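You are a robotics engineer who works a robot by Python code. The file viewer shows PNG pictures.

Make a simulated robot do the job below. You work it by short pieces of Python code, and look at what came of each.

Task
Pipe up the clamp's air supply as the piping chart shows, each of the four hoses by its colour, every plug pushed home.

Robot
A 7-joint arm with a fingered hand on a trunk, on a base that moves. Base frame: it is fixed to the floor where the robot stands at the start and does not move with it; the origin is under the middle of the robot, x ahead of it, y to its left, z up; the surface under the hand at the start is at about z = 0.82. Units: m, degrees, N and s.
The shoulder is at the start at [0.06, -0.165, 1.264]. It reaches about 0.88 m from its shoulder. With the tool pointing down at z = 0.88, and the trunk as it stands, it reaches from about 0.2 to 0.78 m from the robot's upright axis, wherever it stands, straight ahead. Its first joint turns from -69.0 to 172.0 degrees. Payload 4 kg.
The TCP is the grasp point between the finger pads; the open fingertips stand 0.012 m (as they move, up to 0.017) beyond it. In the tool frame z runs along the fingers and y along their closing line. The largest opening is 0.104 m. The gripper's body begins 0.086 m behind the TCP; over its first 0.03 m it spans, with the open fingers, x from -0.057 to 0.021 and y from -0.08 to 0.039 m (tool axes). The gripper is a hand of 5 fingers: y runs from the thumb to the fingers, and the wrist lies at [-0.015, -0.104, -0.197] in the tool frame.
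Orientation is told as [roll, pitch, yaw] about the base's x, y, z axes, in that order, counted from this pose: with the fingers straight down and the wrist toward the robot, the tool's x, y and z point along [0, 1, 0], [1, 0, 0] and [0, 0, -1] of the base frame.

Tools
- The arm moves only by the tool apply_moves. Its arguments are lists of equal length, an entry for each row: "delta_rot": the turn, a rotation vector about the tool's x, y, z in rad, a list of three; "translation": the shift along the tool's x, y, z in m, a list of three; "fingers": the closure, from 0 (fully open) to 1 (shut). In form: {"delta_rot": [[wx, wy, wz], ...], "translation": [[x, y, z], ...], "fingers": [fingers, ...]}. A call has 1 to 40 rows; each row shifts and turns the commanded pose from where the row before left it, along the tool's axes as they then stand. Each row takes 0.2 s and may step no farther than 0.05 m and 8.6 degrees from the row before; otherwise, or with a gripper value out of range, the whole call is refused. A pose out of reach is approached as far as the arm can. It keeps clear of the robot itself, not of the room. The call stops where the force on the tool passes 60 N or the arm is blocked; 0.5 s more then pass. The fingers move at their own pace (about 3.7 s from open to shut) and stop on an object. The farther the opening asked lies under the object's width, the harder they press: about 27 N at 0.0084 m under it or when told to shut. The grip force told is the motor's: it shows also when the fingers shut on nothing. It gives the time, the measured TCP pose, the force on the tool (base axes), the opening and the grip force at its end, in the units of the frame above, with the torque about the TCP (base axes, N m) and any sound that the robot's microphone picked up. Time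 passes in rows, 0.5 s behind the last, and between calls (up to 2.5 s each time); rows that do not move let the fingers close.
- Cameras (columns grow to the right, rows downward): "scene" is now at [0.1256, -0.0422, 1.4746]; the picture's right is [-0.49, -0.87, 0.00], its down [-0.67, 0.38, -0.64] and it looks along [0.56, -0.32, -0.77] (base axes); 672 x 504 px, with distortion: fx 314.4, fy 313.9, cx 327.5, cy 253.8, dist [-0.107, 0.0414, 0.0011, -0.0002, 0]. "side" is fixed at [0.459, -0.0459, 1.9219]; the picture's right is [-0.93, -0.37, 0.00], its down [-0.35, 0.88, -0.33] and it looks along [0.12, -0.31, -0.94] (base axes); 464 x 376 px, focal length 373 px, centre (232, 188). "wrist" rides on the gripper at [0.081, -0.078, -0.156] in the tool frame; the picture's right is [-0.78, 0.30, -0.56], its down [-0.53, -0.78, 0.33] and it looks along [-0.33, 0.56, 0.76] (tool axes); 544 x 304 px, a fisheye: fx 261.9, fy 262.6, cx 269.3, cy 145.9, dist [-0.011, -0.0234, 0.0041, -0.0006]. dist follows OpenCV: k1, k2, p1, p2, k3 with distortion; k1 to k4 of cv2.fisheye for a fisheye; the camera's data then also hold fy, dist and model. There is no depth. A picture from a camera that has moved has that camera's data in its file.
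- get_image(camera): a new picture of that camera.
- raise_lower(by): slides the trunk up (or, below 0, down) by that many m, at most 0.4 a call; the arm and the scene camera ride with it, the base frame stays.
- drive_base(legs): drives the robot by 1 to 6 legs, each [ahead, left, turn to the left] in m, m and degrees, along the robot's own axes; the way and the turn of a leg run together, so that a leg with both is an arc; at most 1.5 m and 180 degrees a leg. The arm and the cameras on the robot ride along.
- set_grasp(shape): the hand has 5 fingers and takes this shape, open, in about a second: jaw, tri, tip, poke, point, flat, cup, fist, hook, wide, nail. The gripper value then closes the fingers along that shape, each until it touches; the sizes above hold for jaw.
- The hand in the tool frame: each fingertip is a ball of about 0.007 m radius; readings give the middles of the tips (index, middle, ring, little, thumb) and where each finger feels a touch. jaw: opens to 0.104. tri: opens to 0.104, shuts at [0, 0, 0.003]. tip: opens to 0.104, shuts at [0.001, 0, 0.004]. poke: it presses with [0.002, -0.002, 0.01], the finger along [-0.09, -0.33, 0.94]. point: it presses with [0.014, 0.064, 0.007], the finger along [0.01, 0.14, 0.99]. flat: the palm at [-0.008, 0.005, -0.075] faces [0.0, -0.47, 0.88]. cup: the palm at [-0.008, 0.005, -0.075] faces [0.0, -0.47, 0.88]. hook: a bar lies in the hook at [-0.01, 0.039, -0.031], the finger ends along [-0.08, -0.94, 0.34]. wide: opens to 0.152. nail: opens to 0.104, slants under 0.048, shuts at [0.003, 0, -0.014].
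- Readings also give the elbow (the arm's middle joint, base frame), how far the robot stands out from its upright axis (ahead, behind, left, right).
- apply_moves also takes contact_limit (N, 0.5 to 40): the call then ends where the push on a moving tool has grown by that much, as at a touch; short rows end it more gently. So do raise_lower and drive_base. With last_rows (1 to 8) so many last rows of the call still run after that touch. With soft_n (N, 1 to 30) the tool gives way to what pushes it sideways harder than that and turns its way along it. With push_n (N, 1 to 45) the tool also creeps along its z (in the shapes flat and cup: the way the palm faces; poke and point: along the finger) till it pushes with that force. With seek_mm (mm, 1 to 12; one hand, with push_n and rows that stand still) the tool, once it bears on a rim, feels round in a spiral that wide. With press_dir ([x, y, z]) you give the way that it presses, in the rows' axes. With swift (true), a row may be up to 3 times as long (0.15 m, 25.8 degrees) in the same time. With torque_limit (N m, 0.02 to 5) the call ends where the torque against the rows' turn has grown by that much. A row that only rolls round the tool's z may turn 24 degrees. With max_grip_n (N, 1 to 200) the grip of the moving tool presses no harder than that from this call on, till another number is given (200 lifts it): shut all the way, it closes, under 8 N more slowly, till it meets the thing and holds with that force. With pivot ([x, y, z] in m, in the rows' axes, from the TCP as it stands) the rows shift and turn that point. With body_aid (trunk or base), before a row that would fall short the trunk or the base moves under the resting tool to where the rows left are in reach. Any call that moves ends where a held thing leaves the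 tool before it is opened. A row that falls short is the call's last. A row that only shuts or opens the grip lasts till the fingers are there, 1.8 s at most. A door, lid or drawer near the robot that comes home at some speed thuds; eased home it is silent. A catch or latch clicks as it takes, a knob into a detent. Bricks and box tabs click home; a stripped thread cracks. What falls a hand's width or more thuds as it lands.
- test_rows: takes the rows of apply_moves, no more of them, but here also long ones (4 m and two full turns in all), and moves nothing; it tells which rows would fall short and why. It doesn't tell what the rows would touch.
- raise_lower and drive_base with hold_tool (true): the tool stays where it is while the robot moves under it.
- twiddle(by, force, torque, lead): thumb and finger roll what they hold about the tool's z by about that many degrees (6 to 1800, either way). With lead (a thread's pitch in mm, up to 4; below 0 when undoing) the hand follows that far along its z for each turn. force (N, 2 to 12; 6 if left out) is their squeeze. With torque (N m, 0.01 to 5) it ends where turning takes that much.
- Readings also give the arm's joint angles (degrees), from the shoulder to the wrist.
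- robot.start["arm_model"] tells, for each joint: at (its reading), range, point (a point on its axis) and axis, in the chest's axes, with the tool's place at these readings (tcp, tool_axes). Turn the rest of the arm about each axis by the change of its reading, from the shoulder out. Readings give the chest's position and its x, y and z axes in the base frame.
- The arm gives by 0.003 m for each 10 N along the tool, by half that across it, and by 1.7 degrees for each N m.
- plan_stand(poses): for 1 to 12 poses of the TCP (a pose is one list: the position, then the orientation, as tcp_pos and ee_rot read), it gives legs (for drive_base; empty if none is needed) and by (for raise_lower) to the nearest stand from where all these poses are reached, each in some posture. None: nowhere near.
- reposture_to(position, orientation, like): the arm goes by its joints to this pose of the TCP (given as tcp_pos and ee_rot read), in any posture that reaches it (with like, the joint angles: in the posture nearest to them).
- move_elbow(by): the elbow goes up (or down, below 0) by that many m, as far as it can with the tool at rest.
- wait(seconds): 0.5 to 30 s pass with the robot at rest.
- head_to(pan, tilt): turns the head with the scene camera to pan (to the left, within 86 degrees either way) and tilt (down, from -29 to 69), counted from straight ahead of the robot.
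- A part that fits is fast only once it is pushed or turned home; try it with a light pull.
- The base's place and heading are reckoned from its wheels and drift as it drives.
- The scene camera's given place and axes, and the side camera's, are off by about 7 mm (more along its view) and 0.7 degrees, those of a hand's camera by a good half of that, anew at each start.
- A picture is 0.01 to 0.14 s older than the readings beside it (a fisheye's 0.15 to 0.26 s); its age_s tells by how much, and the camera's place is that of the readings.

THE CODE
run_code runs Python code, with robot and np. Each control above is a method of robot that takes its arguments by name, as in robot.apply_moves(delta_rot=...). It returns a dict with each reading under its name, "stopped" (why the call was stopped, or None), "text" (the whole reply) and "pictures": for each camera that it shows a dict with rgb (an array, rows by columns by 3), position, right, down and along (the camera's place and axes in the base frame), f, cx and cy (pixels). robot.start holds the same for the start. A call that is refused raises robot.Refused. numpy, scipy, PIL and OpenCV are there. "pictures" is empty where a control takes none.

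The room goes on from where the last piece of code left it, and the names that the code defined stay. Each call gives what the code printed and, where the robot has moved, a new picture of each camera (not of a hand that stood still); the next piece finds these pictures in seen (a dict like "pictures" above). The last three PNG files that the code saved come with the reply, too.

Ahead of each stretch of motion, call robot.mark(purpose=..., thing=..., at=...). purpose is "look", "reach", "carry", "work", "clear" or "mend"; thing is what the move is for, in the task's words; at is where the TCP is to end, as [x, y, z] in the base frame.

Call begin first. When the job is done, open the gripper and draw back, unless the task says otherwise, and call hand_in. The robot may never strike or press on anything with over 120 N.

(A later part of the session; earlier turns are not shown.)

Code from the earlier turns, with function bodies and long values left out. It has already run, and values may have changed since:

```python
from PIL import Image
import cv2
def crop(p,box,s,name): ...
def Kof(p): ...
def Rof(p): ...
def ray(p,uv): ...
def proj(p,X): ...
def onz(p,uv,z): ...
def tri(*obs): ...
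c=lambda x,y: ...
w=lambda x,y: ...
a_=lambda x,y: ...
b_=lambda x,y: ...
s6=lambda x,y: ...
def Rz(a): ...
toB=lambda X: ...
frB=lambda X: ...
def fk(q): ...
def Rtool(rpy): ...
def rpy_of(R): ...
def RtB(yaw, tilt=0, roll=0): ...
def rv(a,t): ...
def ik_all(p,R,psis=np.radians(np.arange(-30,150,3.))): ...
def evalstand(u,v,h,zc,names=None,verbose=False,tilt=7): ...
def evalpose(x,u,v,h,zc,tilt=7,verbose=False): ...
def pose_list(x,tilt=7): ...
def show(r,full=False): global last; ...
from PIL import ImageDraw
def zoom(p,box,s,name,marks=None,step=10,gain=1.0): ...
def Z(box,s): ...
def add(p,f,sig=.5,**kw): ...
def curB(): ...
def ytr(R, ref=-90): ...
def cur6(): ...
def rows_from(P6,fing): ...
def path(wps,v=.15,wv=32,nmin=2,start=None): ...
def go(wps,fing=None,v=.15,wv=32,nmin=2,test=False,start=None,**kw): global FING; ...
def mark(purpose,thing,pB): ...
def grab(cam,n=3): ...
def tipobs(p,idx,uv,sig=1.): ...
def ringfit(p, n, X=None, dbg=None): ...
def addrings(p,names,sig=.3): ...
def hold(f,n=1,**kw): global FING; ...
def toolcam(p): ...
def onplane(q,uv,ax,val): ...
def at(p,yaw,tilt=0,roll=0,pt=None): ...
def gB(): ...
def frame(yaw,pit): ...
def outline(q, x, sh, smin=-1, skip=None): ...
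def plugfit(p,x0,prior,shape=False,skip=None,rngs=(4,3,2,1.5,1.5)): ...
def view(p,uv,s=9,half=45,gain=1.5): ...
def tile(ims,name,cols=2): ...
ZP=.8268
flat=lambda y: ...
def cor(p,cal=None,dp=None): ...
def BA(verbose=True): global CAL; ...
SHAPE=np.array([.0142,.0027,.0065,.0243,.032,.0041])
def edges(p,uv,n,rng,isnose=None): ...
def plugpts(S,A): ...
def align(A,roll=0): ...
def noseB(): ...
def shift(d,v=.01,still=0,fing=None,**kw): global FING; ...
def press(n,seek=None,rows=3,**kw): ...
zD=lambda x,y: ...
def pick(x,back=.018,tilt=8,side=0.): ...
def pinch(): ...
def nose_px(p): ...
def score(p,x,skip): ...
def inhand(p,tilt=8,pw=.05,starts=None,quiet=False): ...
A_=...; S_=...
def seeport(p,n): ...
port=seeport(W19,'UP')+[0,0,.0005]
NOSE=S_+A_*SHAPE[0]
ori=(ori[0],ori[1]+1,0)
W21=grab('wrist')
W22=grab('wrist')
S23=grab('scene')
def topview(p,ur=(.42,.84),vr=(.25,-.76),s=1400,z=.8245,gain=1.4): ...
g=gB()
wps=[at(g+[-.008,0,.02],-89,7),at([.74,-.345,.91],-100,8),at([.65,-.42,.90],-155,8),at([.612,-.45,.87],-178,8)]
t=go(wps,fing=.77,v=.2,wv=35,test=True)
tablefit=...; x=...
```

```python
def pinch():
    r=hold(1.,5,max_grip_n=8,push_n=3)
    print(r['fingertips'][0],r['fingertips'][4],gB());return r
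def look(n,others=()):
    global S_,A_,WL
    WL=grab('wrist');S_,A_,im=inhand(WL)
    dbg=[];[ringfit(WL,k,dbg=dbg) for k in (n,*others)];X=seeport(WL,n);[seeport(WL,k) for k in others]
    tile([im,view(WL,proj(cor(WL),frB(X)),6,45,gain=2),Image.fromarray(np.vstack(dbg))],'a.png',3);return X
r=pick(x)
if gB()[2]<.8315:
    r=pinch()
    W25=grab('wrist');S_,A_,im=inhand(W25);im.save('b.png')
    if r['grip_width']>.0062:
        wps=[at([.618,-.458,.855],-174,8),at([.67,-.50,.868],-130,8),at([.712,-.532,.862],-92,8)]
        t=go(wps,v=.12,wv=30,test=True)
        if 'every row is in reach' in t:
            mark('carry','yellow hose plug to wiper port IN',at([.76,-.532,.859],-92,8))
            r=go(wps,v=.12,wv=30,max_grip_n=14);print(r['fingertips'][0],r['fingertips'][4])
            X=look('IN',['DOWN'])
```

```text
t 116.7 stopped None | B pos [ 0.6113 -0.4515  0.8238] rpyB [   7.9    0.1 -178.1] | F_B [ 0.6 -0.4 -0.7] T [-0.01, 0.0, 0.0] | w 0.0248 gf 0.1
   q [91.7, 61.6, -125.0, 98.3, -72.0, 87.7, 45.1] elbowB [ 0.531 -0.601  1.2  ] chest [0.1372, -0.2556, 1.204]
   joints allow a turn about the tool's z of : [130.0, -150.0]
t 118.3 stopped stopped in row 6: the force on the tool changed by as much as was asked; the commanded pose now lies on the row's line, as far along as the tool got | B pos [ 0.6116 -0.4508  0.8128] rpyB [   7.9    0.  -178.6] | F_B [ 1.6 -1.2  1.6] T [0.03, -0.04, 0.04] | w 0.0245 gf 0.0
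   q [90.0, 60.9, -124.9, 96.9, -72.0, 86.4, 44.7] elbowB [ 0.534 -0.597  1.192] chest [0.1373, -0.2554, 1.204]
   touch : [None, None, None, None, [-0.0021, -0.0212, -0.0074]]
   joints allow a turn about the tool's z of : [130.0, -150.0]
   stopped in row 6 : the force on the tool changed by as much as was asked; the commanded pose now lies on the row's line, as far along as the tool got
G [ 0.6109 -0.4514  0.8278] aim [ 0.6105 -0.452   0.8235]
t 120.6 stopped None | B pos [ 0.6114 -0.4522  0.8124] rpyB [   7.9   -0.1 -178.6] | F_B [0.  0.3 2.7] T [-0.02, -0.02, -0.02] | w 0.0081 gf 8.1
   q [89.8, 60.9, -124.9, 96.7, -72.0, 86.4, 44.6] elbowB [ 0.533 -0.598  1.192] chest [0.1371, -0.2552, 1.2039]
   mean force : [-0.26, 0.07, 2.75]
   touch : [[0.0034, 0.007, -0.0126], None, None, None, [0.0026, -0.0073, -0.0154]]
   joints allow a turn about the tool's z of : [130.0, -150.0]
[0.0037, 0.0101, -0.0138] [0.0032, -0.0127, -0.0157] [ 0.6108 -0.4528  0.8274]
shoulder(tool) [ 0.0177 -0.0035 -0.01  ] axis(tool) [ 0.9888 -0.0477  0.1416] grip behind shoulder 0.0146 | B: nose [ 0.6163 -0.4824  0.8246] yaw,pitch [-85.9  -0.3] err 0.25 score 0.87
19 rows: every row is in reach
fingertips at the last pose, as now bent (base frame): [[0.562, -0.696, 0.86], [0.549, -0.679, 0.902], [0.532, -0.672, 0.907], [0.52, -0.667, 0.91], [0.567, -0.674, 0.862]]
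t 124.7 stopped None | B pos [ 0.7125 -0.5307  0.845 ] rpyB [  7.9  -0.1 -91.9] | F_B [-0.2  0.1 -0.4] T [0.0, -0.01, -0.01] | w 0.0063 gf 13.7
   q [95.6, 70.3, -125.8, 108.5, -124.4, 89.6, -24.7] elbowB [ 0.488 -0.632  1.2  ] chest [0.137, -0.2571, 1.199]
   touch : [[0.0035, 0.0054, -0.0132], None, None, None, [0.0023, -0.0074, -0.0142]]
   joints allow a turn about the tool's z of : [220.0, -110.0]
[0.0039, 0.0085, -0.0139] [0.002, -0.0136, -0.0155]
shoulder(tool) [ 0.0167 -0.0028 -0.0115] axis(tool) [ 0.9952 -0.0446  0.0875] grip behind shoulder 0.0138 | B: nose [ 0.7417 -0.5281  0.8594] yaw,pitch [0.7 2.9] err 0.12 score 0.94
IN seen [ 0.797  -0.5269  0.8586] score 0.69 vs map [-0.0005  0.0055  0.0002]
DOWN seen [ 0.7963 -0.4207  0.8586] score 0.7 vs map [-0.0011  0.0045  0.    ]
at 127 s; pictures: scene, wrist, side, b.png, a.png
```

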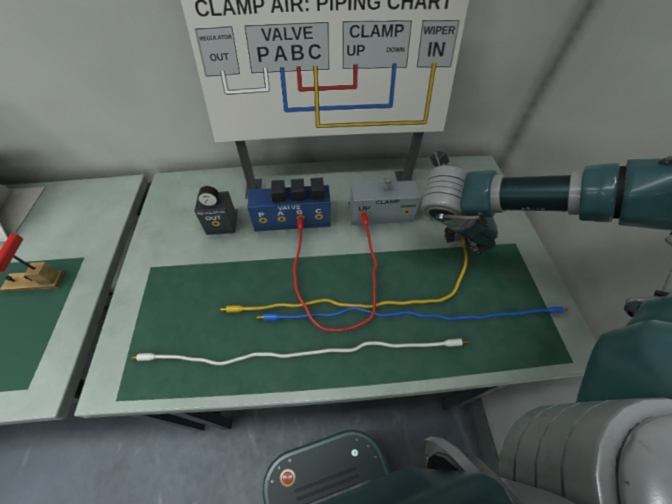

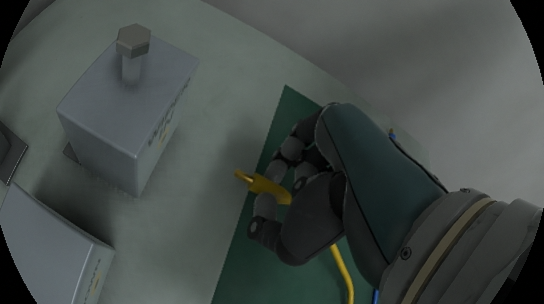

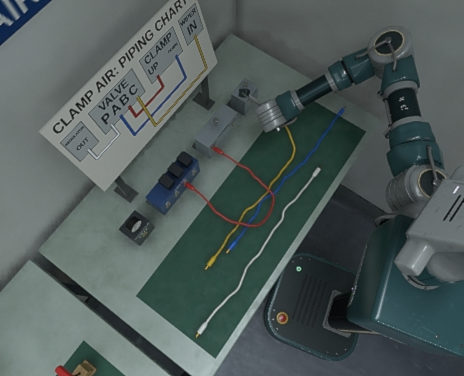

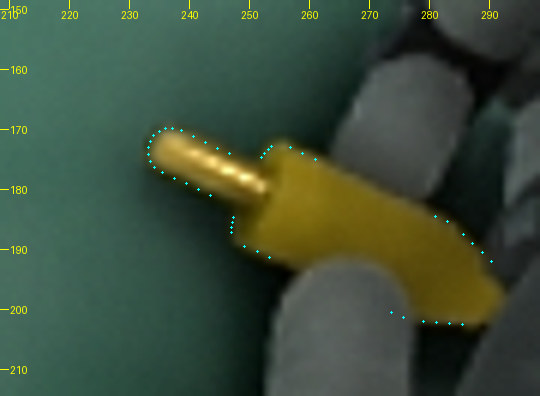

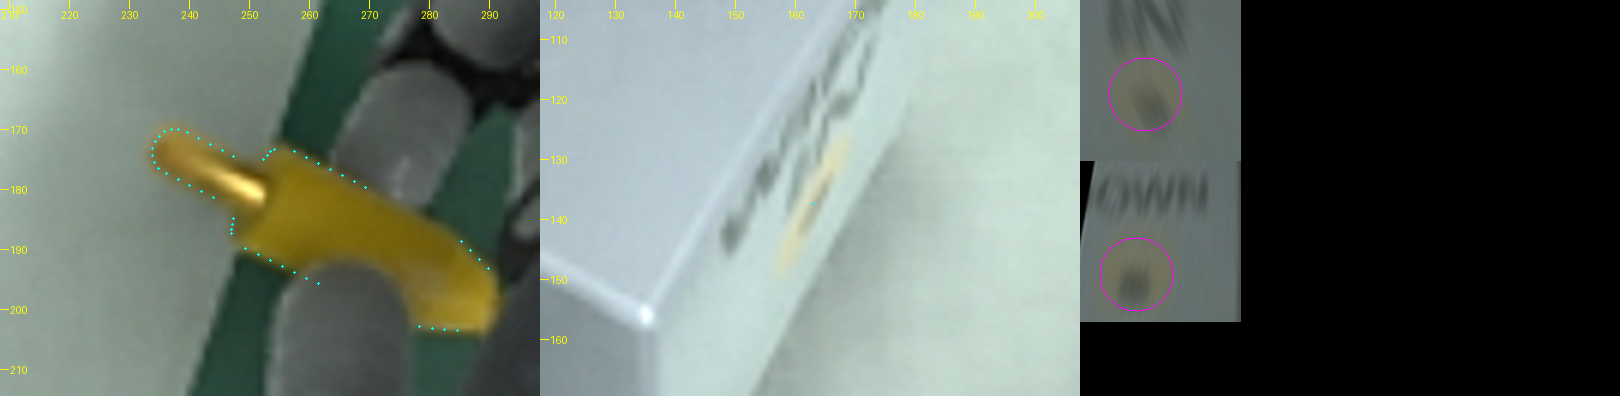

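```python
def enter(X,what,roll=0,dv=.0005,dz=.0005,dt=1.5):
    global port,NOSE,ori
    port=X+[0,dv,dz];NOSE=S_+A_*SHAPE[0];ori=align(A_,roll);ori=(ori[0],ori[1]+dt,roll);print('ori',np.round(ori,1))
    r=go([at(port+[-.004,0,0],*ori,pt=NOSE)],v=.06);print('nose-port',noseB()-port)
    if r['stopped'] or np.abs((noseB()-port)[1:]).max()>.002 or np.linalg.norm(r['contact_force'])>2.5: print('CHECK');return r
    mark('work',what,at(port+[.016,0,0],*ori,pt=NOSE))
    r=press(13,seek=4,max_grip_n=16)
    Wn=grab('wrist');tile([zoom(p,(225,145,315,235),6,None,gain=2.2) for p in(WL,Wn)],'a.png')
    return r
r=enter(X,'yellow hose plug into wiper port IN')
```

```text
ori [-92.6   6.5   0. ]
t 132.1 stopped None | B pos [ 0.7622 -0.5284  0.8461] rpyB [  6.5   0.1 -92.3] | F_B [-0.9  0.4 -0.1] T [-0.01, 0.03, 0.0] | w 0.0052 gf 14.5
   q [94.2, 63.8, -123.2, 96.7, -119.5, 87.3, -30.7] elbowB [ 0.52  -0.609  1.2  ] chest [0.1372, -0.257, 1.2007]
   touch : [[0.0064, 0.0032, -0.013], None, None, None, [0.004, -0.0082, -0.014]]
   joints allow a turn about the tool's z of : [230.0, -100.0]
nose-port [-0.0052  0.0003  0.0007]
t 140.4 stopped stopped in row 3: it sank and bears again, or is held from two sides; the commanded pose is now the measured one | B pos [ 0.778  -0.5286  0.8451] rpyB [ 14.4   0.  -92.2] | F_B [-5.3  0.5  1.3] T [-0.01, -0.07, 0.0] | w 0.0061 gf 16.2
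   q [92.6, 64.6, -122.6, 98.3, -126.4, 84.6, -24.3] elbowB [ 0.516 -0.611  1.196] chest [0.1361, -0.2558, 1.2004]
   mean force : [-6.59, 2.14, 0.01]
   touch : [[0.0036, 0.0048, -0.013], None, None, None, [0.0029, -0.007, -0.0141]]
   joints allow a turn about the tool's z of : [220.0, -60.0]
   the tool went since the first touch : [0.0136, -0.0017, 0.0002]
   stopped in row 3 : it sank and bears again, or is held from two sides; the commanded pose is now the measured one
   nose-port [0.0083 0.0002 0.0036] tips [0.0044, 0.0082, -0.0137] [0.003, -0.0134, -0.0151]
at 140 s; pictures: scene, wrist, side, a.png
```

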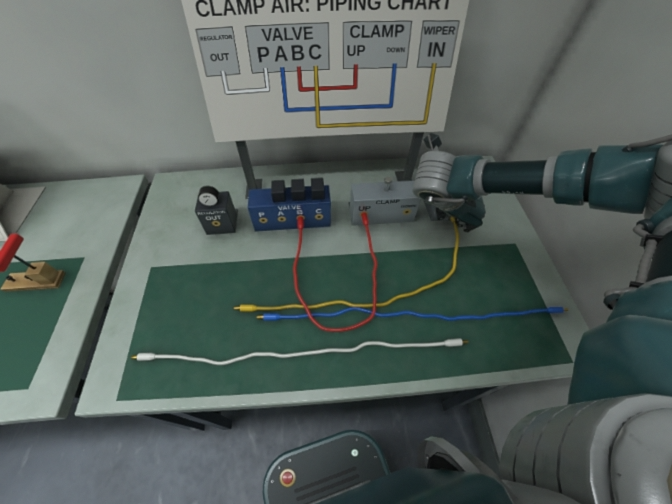

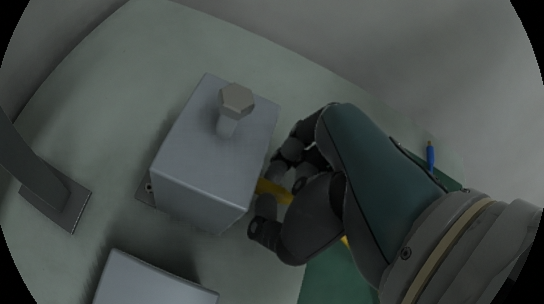

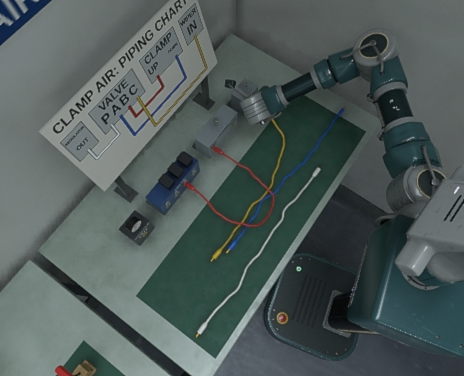

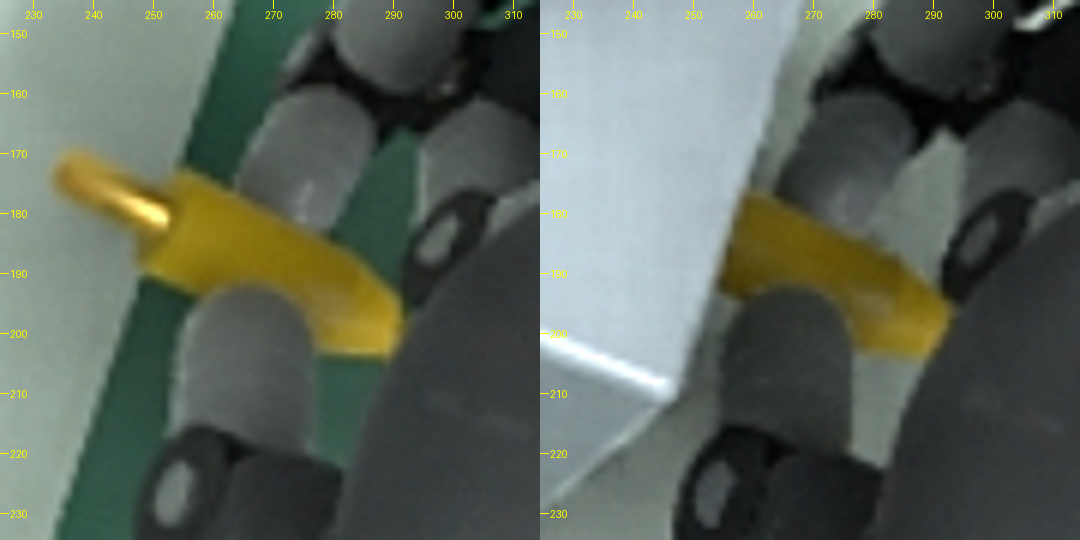

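```python
s=cur6();g=gB()
r=go([at(g+[.003,0,.0005],s[3],10,s[5]),at(g+[.016,0,.0005],s[3],9.5,s[5])],v=.012,wv=10,contact_limit=18,max_grip_n=20);print(noseB()-port)
W26=grab('wrist');tile([zoom(p,(225,145,315,235),6,None,gain=2.2) for p in(WL,W26)],'a.png')
```

```text
t 142.8 stopped None | B pos [ 0.7869 -0.5295  0.8466] rpyB [  9.4   0.  -92.4] | F_B [-18.7   1.2   0.7] T [-0.1, -0.25, -0.07] | w 0.0062 gf 20.1
   q [92.3, 61.7, -121.6, 92.1, -120.8, 85.1, -31.0] elbowB [ 0.531 -0.598  1.195] chest [0.1327, -0.2548, 1.2006]
   touch : [[0.0024, 0.0054, -0.013], None, None, None, [-0.0022, -0.0069, -0.0151]]
   joints allow a turn about the tool's z of : [230.0, -100.0]
   heard : snap
[ 0.0187 -0.0008  0.0027]
at 143 s; pictures: scene, wrist, side, a.png
```

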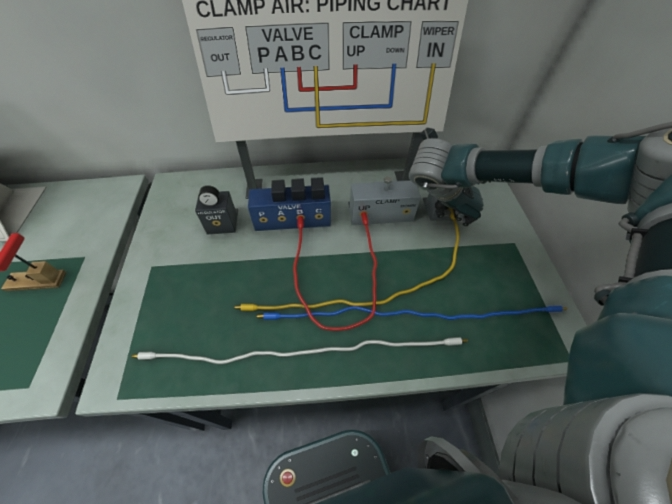

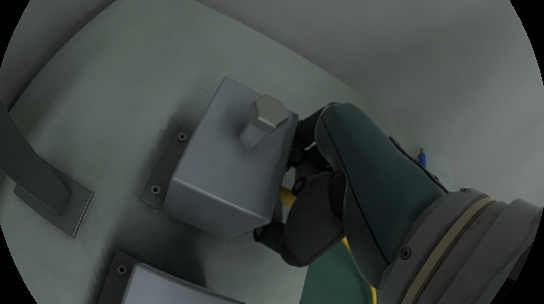

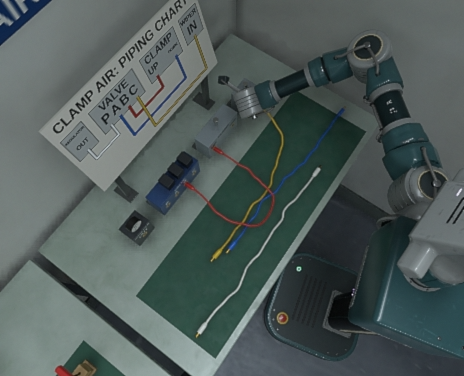

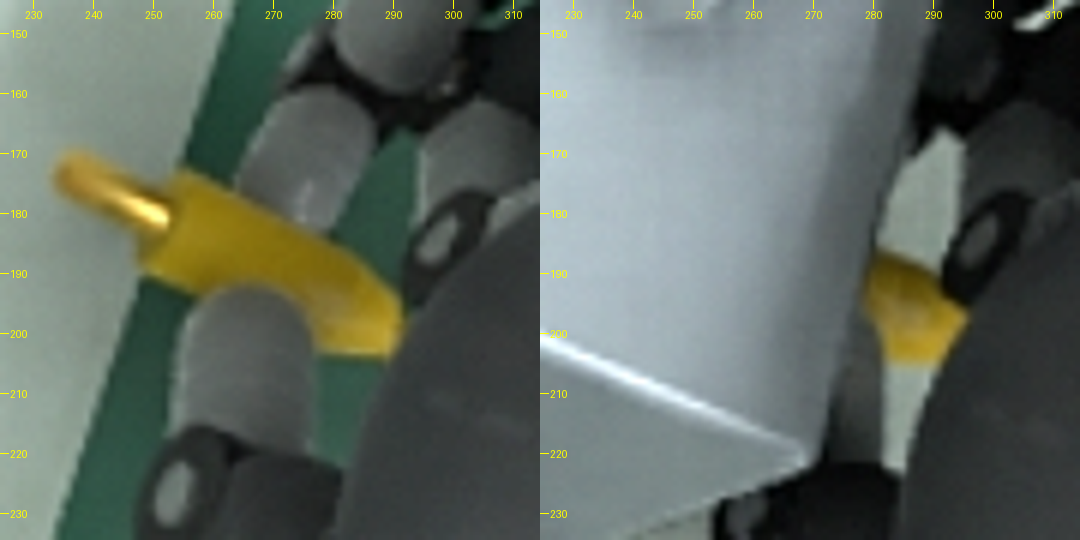

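```python
r=shift([-.0135,0,0],v=.02,still=3)
S27=grab('scene');topview(S27).save('a.png');topview(S27,(.46,.68),(.04,-.26),4000,z=ZP).save('b.png')
```

```text
t 144.7 stopped None | B pos [ 0.7838 -0.5287  0.8466] rpyB [  9.5   0.2 -92.1] | F_B [ 4.6 -1.3 -0.1] T [0.01, 0.04, 0.06] | w 0.0058 gf 20.2
   q [92.7, 62.9, -121.4, 94.5, -121.6, 85.8, -30.1] elbowB [ 0.523 -0.605  1.196] chest [0.1384, -0.2573, 1.2006]
   mean force : [3.32, -2.38, 0.07]
   touch : [[0.0028, 0.0047, -0.0126], None, None, None, [0.001, -0.0082, -0.015]]
   joints allow a turn about the tool's z of : [230.0, -100.0]
   nose-port [0.0155 0.0001 0.0027] tips [0.0044, 0.0082, -0.0137] [0.0009, -0.012, -0.016]
at 145 s; pictures: scene, wrist, side, a.png, b.png
```

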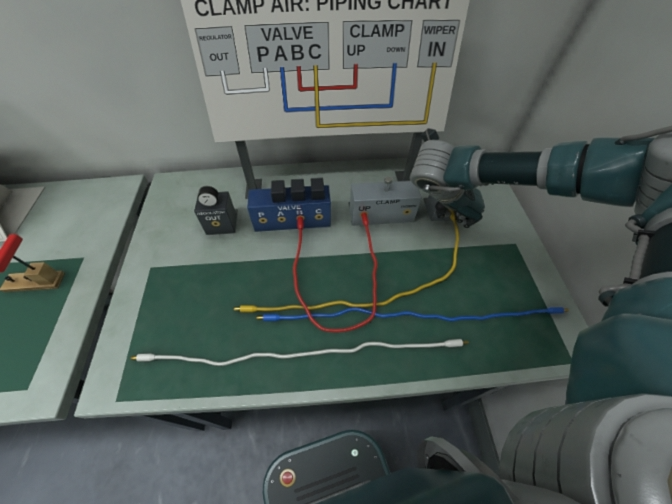

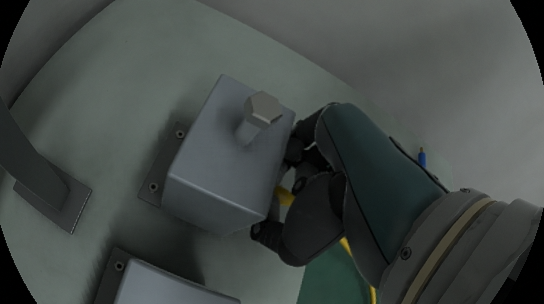

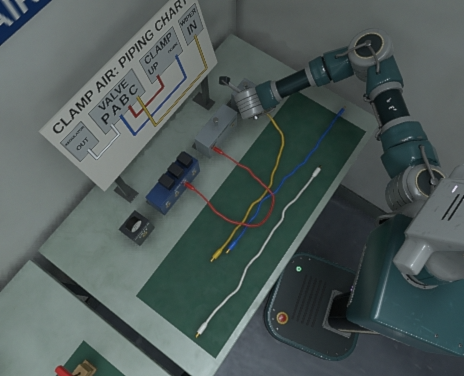

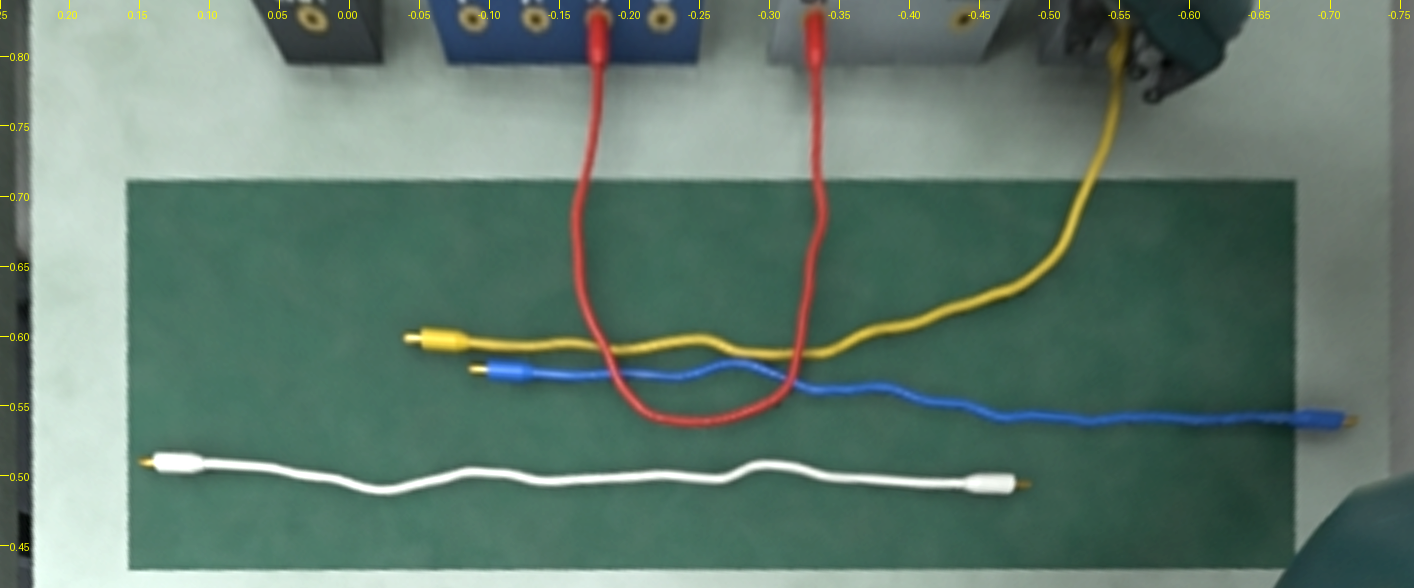

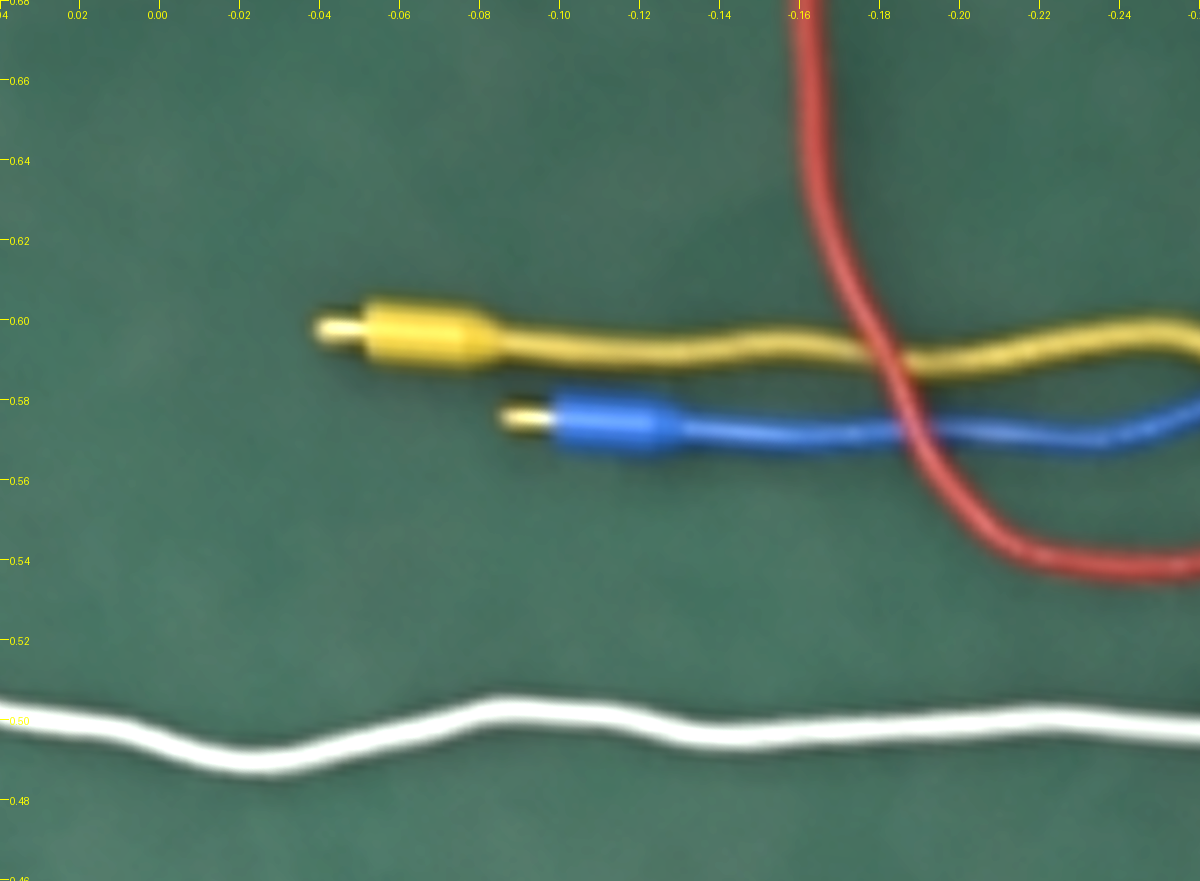

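```python
g=gB()
wps=[at(g+[-.008,0,.02],-92,9),at([.74,-.49,.915],-82,8),at([.63,-.17,.91],-22,8),at([.597,-.073,.87],-4.5,8)]
t=go(wps,fing=.77,v=.22,wv=35,test=True)
if 'every row is in reach' in t:
    mark('clear','yellow hose plug in wiper port IN',wps[1])
    r=hold(.77,1)
    mark('reach','yellow hose, left plug',at([.597,-.07,.827],-4.5,8))
    r=go(wps,v=.22,wv=35)
    W28=grab('wrist');S28=grab('scene')
    x,im=tablefit(W28,(.5975,-.052),85.5)
    print('blue');xb,im2=tablefit(W28,(.5755,-.0985),86)
    tile([im,im2],'a.png')
    print([ringfit(W28,n)[1:] for n in['OUT','P','A']])
```

```text
20 rows: every row is in reach
fingertips at the last pose, as now bent (base frame): [[0.568, -0.215, 0.867], [0.552, -0.228, 0.91], [0.544, -0.244, 0.914], [0.539, -0.256, 0.917], [0.547, -0.211, 0.869]]
t 146.6 stopped None | B pos [ 0.783  -0.5293  0.8464] rpyB [  9.5   0.2 -92.1] | F_B [0.6 1.5 0.2] T [-0.03, -0.02, -0.02] | w 0.0246 gf 0.2
   q [92.7, 62.8, -121.4, 94.3, -121.5, 85.8, -30.2] elbowB [ 0.525 -0.603  1.198] chest [0.1375, -0.2572, 1.2001]
   mean force : [1.04, -0.34, -0.13]
   joints allow a turn about the tool's z of : [230.0, -100.0]
t 151.0 stopped None | B pos [ 0.5948 -0.0725  0.8531] rpyB [ 7.7 -0.3 -4.5] | F_B [ 0.3 -0.5  0.5] T [0.02, -0.02, -0.03] | w 0.0245 gf 0.2
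   q [88.8, 16.4, -119.1, 122.3, -140.7, 87.2, -41.3] elbowB [ 0.627 -0.355  1.181] chest [0.1367, -0.2545, 1.1996]
   joints allow a turn about the tool's z of : [270.0, -120.0]
shoulder [ 0.596  -0.0494  0.8268] dir 86.4 err 0.13 score 0.94
blue
shoulder [ 0.5833 -0.0916  0.8268] dir 84.3 err 0.52 score 0.22
[(0.95579594373703, (np.float64(6.25), np.float64(-2.5))), (0.9426416158676147, (np.float64(5.75), np.float64(-0.75))), (0.932903528213501, (np.float64(6.25), np.float64(-0.0)))]
at 151 s; pictures: scene, wrist, side, a.png
```

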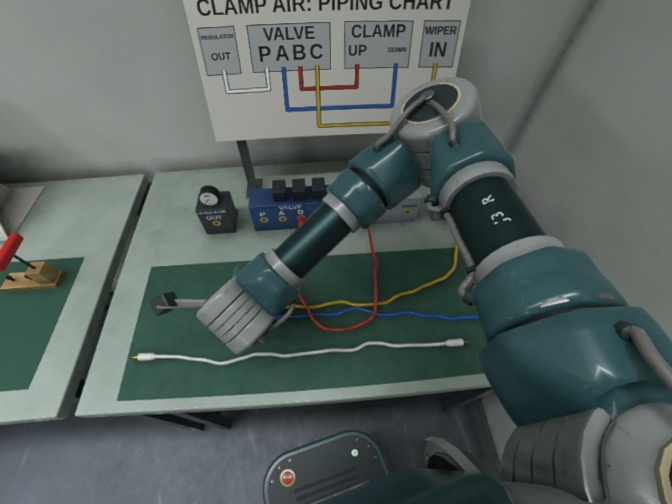

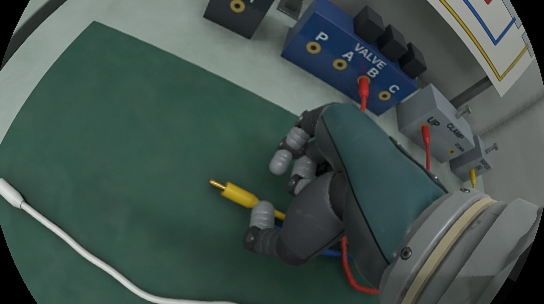

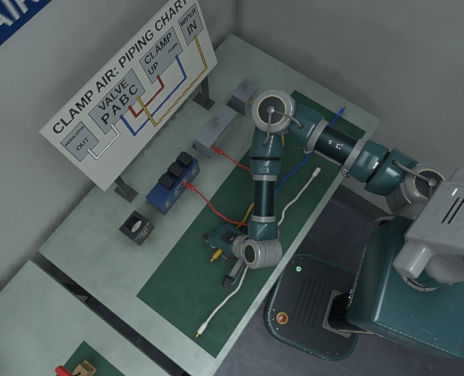

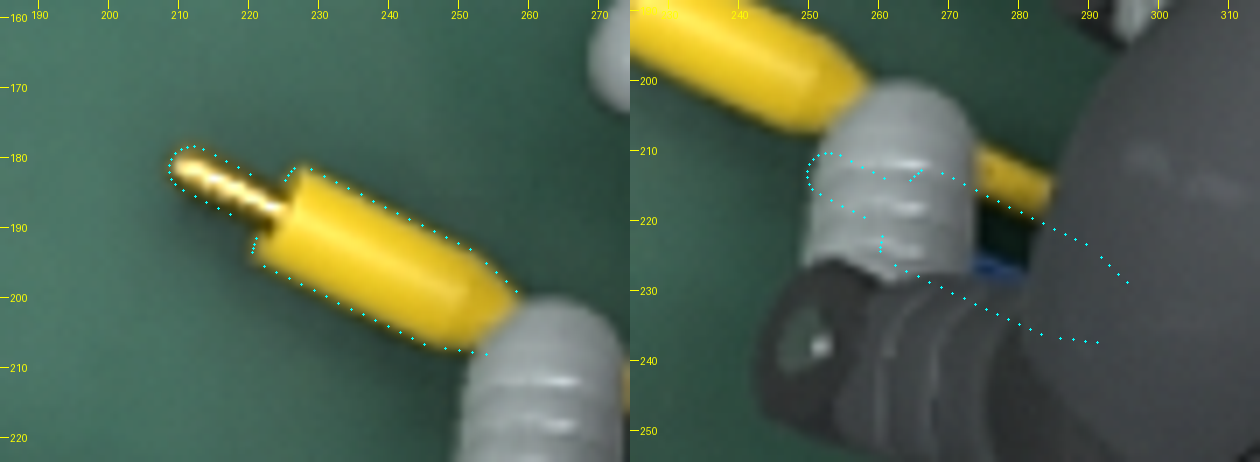

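```python
r=pick(x,back=.019)
if gB()[2]<.8315:
    r=pinch()
    W29=grab('wrist');S_,A_,im=inhand(W29);im.save('b.png')
    wps=[at([.585,-.085,.865],-9,8),at([.55,-.15,.96],-45,8,5),at([.565,-.205,.985],-85,8,15),at([.66,-.22,.95],-92,8,23),at([.71,-.22,.862],-92,8,25)]
    t=go(wps,v=.14,wv=30,test=True)
```

```text
t 152.2 stopped None | B pos [ 0.5963 -0.068   0.8252] rpyB [ 8.1  0.3 -4. ] | F_B [-0.5  0.5  0.9] T [0.03, -0.01, 0.02] | w 0.0245 gf 0.1
   q [85.5, 15.6, -121.2, 119.0, -144.3, 84.6, -40.7] elbowB [ 0.627 -0.351  1.164] chest [0.1367, -0.2548, 1.1996]
   joints allow a turn about the tool's z of : [300.0, -120.0]
t 154.0 stopped stopped in row 6: the force on the tool changed by as much as was asked; the commanded pose now lies on the row's line, as far along as the tool got | B pos [ 0.5941 -0.0694  0.8126] rpyB [ 8.2  0.  -3.6] | F_B [-0.4  0.1  1. ] T [0.0, 0.02, 0.03] | w 0.0246 gf 0.0
   q [84.3, 15.4, -122.4, 118.2, -146.3, 84.0, -40.3] elbowB [ 0.626 -0.352  1.156] chest [0.1365, -0.2548, 1.1996]
   touch : [[0.0021, 0.0185, -0.0071], None, None, None, [-0.0018, -0.0214, -0.0079]]
   joints allow a turn about the tool's z of : [300.0, -30.0]
   stopped in row 6 : the force on the tool changed by as much as was asked; the commanded pose now lies on the row's line, as far along as the tool got
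G [ 0.5948 -0.0689  0.8276] aim [ 0.5963 -0.0684  0.8235]
t 156.2 stopped None | B pos [ 0.5945 -0.069   0.8122] rpyB [ 8.2  0.  -3.6] | F_B [-0.4 -1.1  2.6] T [0.0, -0.02, -0.02] | w 0.0082 gf 7.9
   q [84.2, 15.3, -122.4, 118.0, -146.4, 84.0, -40.3] elbowB [ 0.625 -0.353  1.155] chest [0.1384, -0.2539, 1.1989]
   mean force : [-0.22, -0.43, 2.59]
   touch : [[0.0031, 0.0052, -0.0134], None, None, None, [0.0023, -0.008, -0.0138]]
   joints allow a turn about the tool's z of : [300.0, -30.0]
[0.0043, 0.0099, -0.014] [0.0036, -0.0132, -0.0154] [ 0.5952 -0.0685  0.8272]
shoulder(tool) [ 0.0189 -0.0013 -0.0106] axis(tool) [ 0.9876 -0.0215  0.1557] grip behind shoulder 0.0151 | B: nose [ 0.5949 -0.0376  0.8252] yaw,pitch [87.6 -0.8] err 0.12 score 0.97
27 rows: every row is in reach
fingertips at the last pose, as now bent (base frame): [[0.636, -0.393, 0.857], [0.618, -0.392, 0.9], [0.601, -0.388, 0.905], [0.589, -0.385, 0.91], [0.64, -0.373, 0.868]]
at 156 s; pictures: scene, wrist, side, b.png
```

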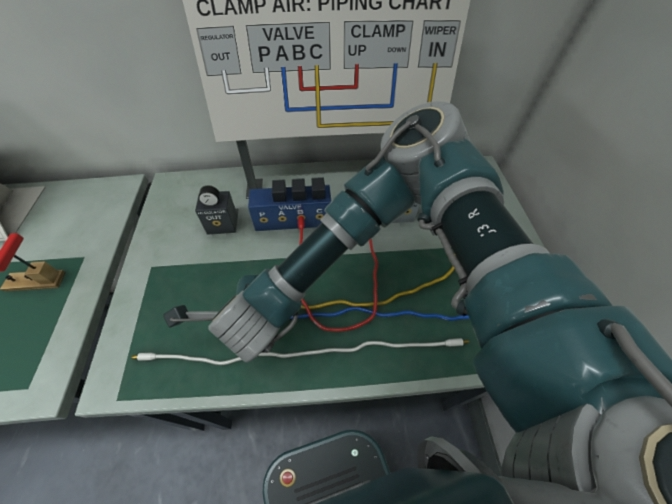

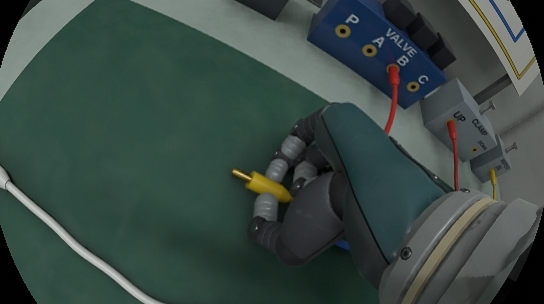

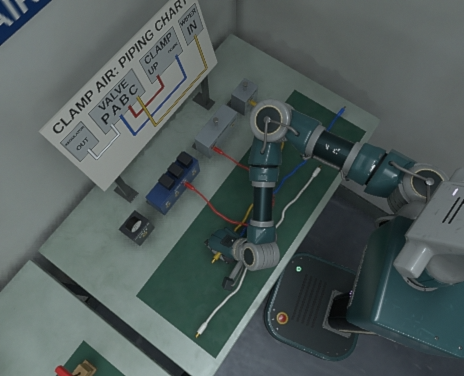

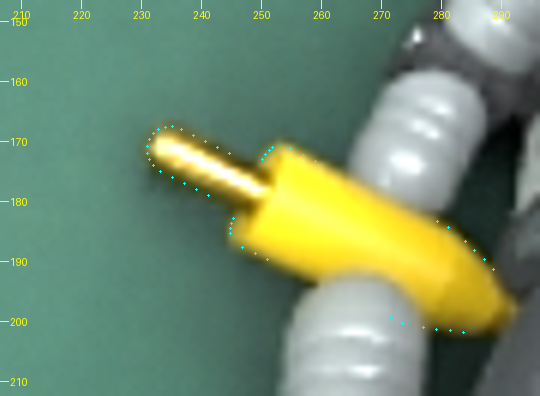

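```python
mark('carry','yellow hose plug to valve port C',at([.76,-.22,.859],-92,8,25))
r=go(wps[:3],v=.12,wv=28,max_grip_n=14)
W30=grab('wrist');S_,A_,im=inhand(W30);S30=grab('scene');D30=grab('side')
tile([zoom(S30,(230,190,480,380),3,None),zoom(D30,(160,100,330,290),3,None)],'a.png')
```

```text
t 160.9 stopped None | B pos [ 0.5645 -0.2007  0.9699] rpyB [  8.   14.7 -84.9] | F_B [ 0.2 -0.7  0.8] T [-0.04, -0.03, 0.0] | w 0.0061 gf 13.7
   q [106.8, 31.0, -109.6, 131.8, -86.1, 96.1, 20.0] elbowB [ 0.609 -0.442  1.281] chest [0.1374, -0.2545, 1.1994]
   touch : [[0.0028, 0.0056, -0.0131], None, None, None, [0.0027, -0.0089, -0.0134]]
   joints allow a turn about the tool's z of : [180.0, -30.0]
shoulder(tool) [ 0.0187 -0.0038 -0.0109] axis(tool) [ 0.989  -0.1186  0.0888] grip behind shoulder 0.0162 | B: nose [ 0.5954 -0.1961  0.985 ] yaw,pitch [11.   4.5] err 0.21 score 0.9
at 169 s; pictures: scene, wrist, side, a.png
```

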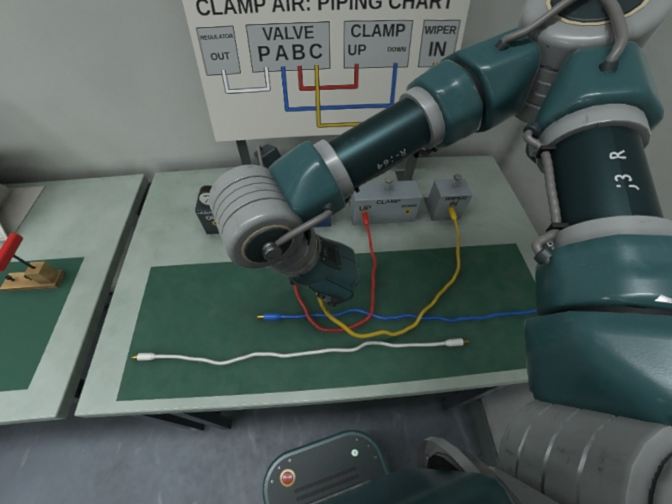

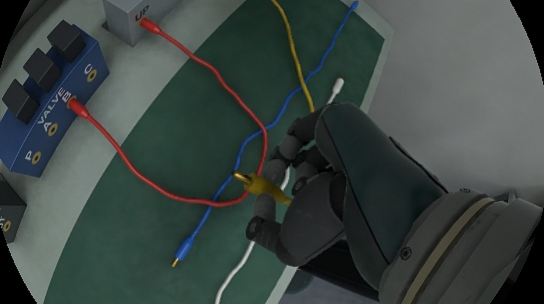

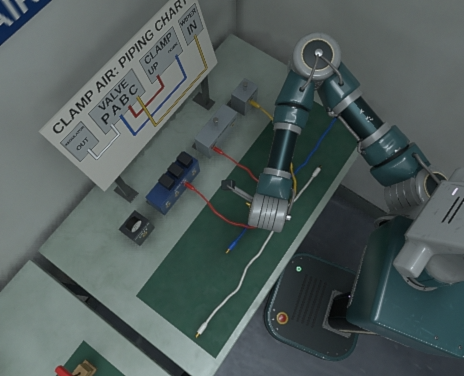

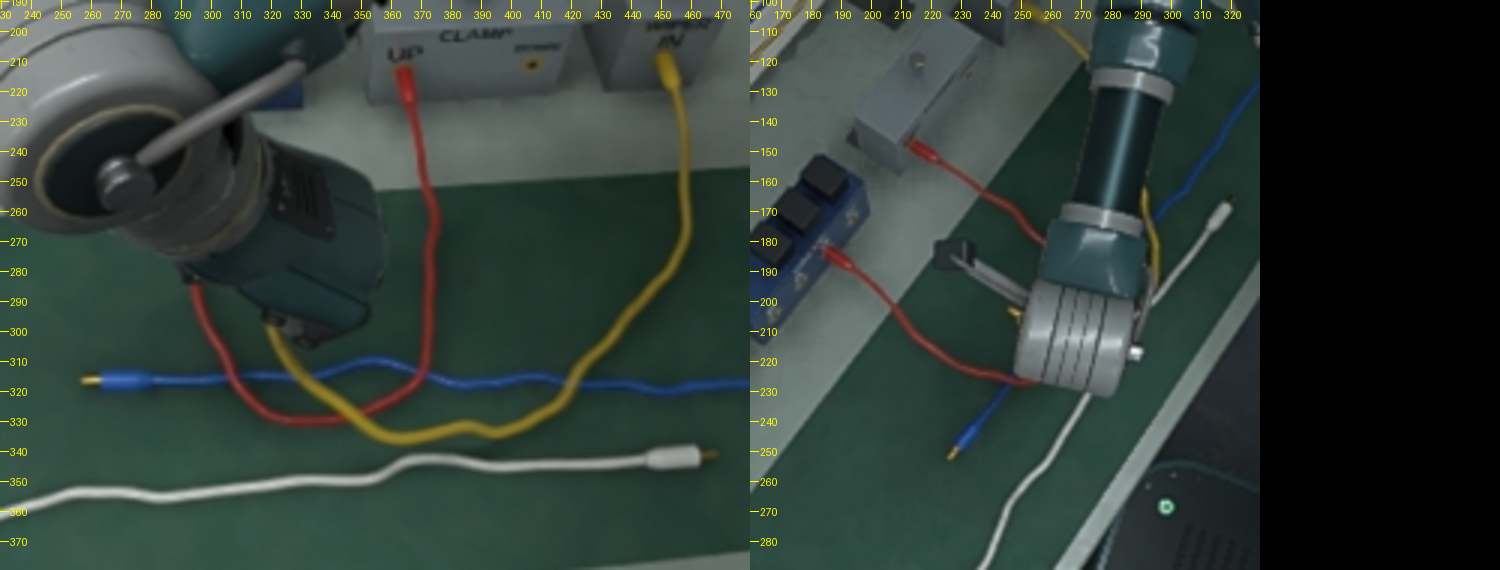

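```python
print([ (n,ringfit(W30,n)[1:]) for n in['P','A','C']])
r=go([at([.66,-.219,.95],-93,7,23),at([.708,-.221,.862],-95,6,25)],v=.14,wv=28)
X=look('C',['A'])
```

```text
[('P', (0.8983964323997498, (np.float64(2.5), np.float64(-2.0)))), ('A', (0.9017408490180969, (np.float64(2.0), np.float64(-1.75)))), ('C', (0.8900295495986938, (np.float64(2.0), np.float64(-0.75))))]
t 175.0 stopped None | B pos [ 0.7073 -0.2135  0.8485] rpyB [  6.2  25.  -94.9] | F_B [ 1.7  0.3 -0.3] T [0.03, 0.0, 0.0] | w 0.0062 gf 6.6
   q [92.4, 37.9, -116.1, 105.0, -100.8, 77.7, 1.4] elbowB [ 0.605 -0.478  1.203] chest [0.1385, -0.2559, 1.1997]
   touch : [[0.0036, 0.0039, -0.0124], None, None, None, [0.005, -0.0086, -0.0141]]
   joints allow a turn about the tool's z of : [360.0, -80.0]
shoulder(tool) [ 0.0215 -0.0027 -0.0111] axis(tool) [0.9997 0.0228 0.0066] grip behind shoulder 0.0171 | B: nose [ 0.7412 -0.2205  0.8629] yaw,pitch [-8.6  4.7] err 0.14 score 0.9
C seen [ 0.797  -0.2192  0.8586] score 0.72 vs map [-0.0005  0.0025  0.0003]
A seen [ 0.7966 -0.1348  0.8586] score 0.7 vs map [-0.0009  0.0023  0.0003]
at 177 s; pictures: scene, wrist, side, a.png
```

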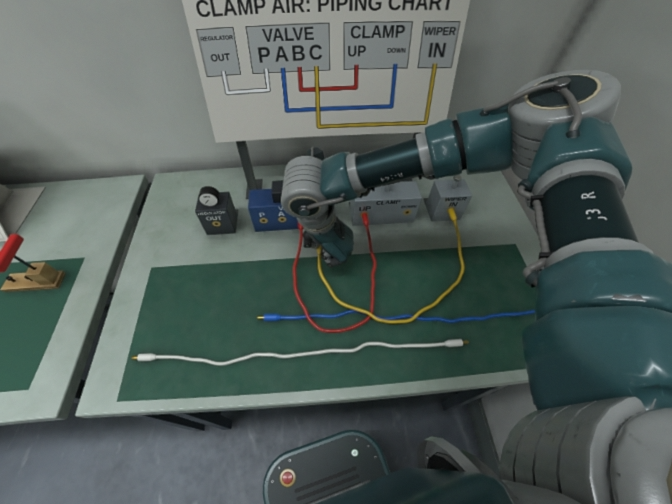

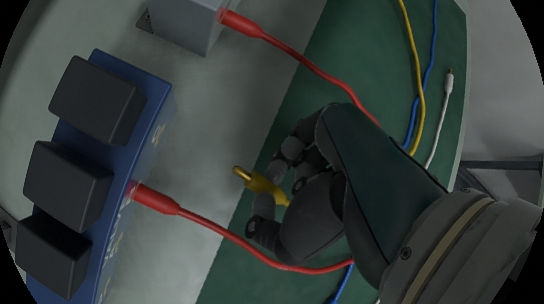

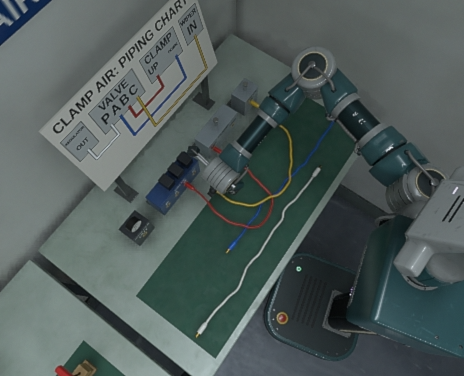

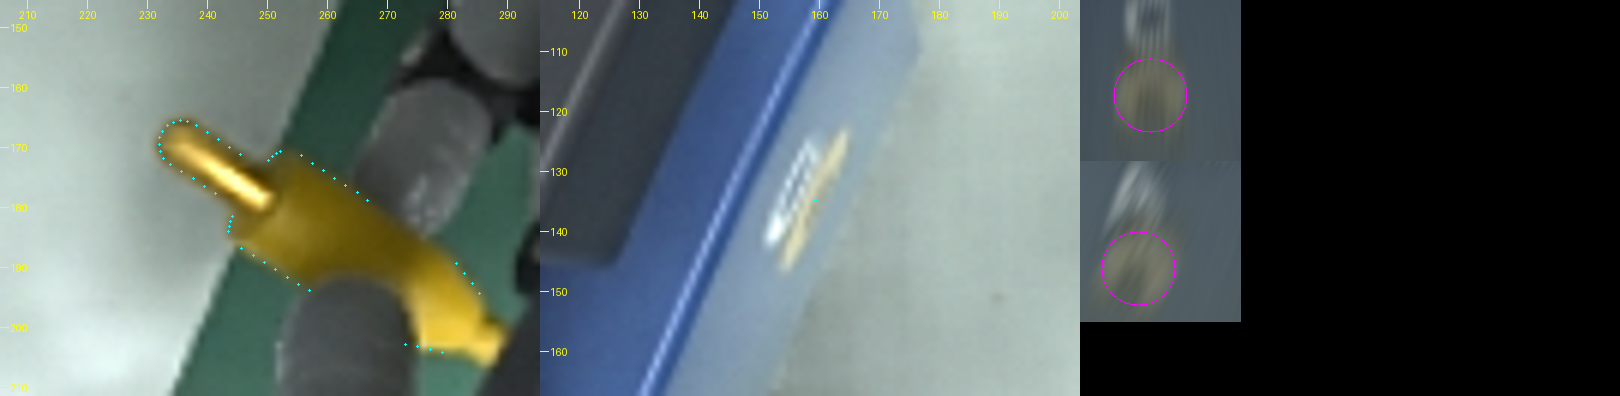

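```python
for tl,pw in((8,.3),(0,.1),(-8,.1)): inhand(WL,tilt=tl,pw=pw,starts=[(.017,0),(.017,-5)])
r=hold(1.,1,max_grip_n=15);print(r['fingertips'][0],r['fingertips'][4])
WL=grab('wrist');ims=[]
for tl,pw in((8,.3),(0,.1),(-8,.1)): ims.append(inhand(WL,tilt=tl,pw=pw,starts=[(.017,0),(.017,-5),(.015,-9)])[2])
ims.append(zoom(W29,(210,148,300,214),6,None,gain=1.1))
tile(ims,'a.png')
```

```text
shoulder(tool) [ 0.0216 -0.0029 -0.0114] axis(tool) [ 0.9998  0.0171 -0.0046] grip behind shoulder 0.0172 | B: nose [ 0.7412 -0.2205  0.8634] yaw,pitch [-8.5  5.4] err 0.15 score 0.9
shoulder(tool) [ 0.0216 -0.0029 -0.0113] axis(tool) [ 0.9998  0.0168 -0.0051] grip behind shoulder 0.0172 | B: nose [ 0.7412 -0.2205  0.8634] yaw,pitch [-8.5  5.5] err 0.14 score 0.9
shoulder(tool) [ 0.0216 -0.0029 -0.0113] axis(tool) [ 0.9998  0.015  -0.0096] grip behind shoulder 0.0172 | B: nose [ 0.7412 -0.2205  0.8635] yaw,pitch [-8.5  5.7] err 0.14 score 0.9
t 177.7 stopped None | B pos [ 0.7071 -0.2133  0.8488] rpyB [  6.2  25.  -94.7] | F_B [ 0.   0.4 -0.4] T [-0.02, -0.01, -0.01] | w 0.0068 gf 6.5
   q [92.5, 37.9, -116.1, 105.0, -100.8, 77.7, 1.4] elbowB [ 0.605 -0.478  1.203] chest [0.1385, -0.2558, 1.1997]
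   mean force : [-0.47, 0.19, -0.19]
   touch : [[0.0026, 0.0038, -0.0127], None, None, None, [0.0047, -0.0079, -0.0142]]
   joints allow a turn about the tool's z of : [360.0, -80.0]
[0.004, 0.0093, -0.0139] [0.0036, -0.0132, -0.0152]
shoulder(tool) [ 0.0218 -0.0039 -0.0127] axis(tool) [ 0.998  -0.034  -0.0528] grip behind shoulder 0.018 | B: nose [ 0.741  -0.2194  0.8663] yaw,pitch [-6.8  9.2] err 0.13 score 0.88
shoulder(tool) [ 0.0217 -0.0038 -0.0126] axis(tool) [ 0.9982 -0.033  -0.0501] grip behind shoulder 0.018 | B: nose [ 0.741  -0.2194  0.8661] yaw,pitch [-6.8  9. ] err 0.13 score 0.88
shoulder(tool) [ 0.0217 -0.0038 -0.0127] axis(tool) [ 0.9977 -0.0366 -0.0571] grip behind shoulder 0.018 | B: nose [ 0.741  -0.2194  0.8663] yaw,pitch [-6.8  9.5] err 0.14 score 0.88
at 178 s; pictures: scene, wrist, side, a.png
```

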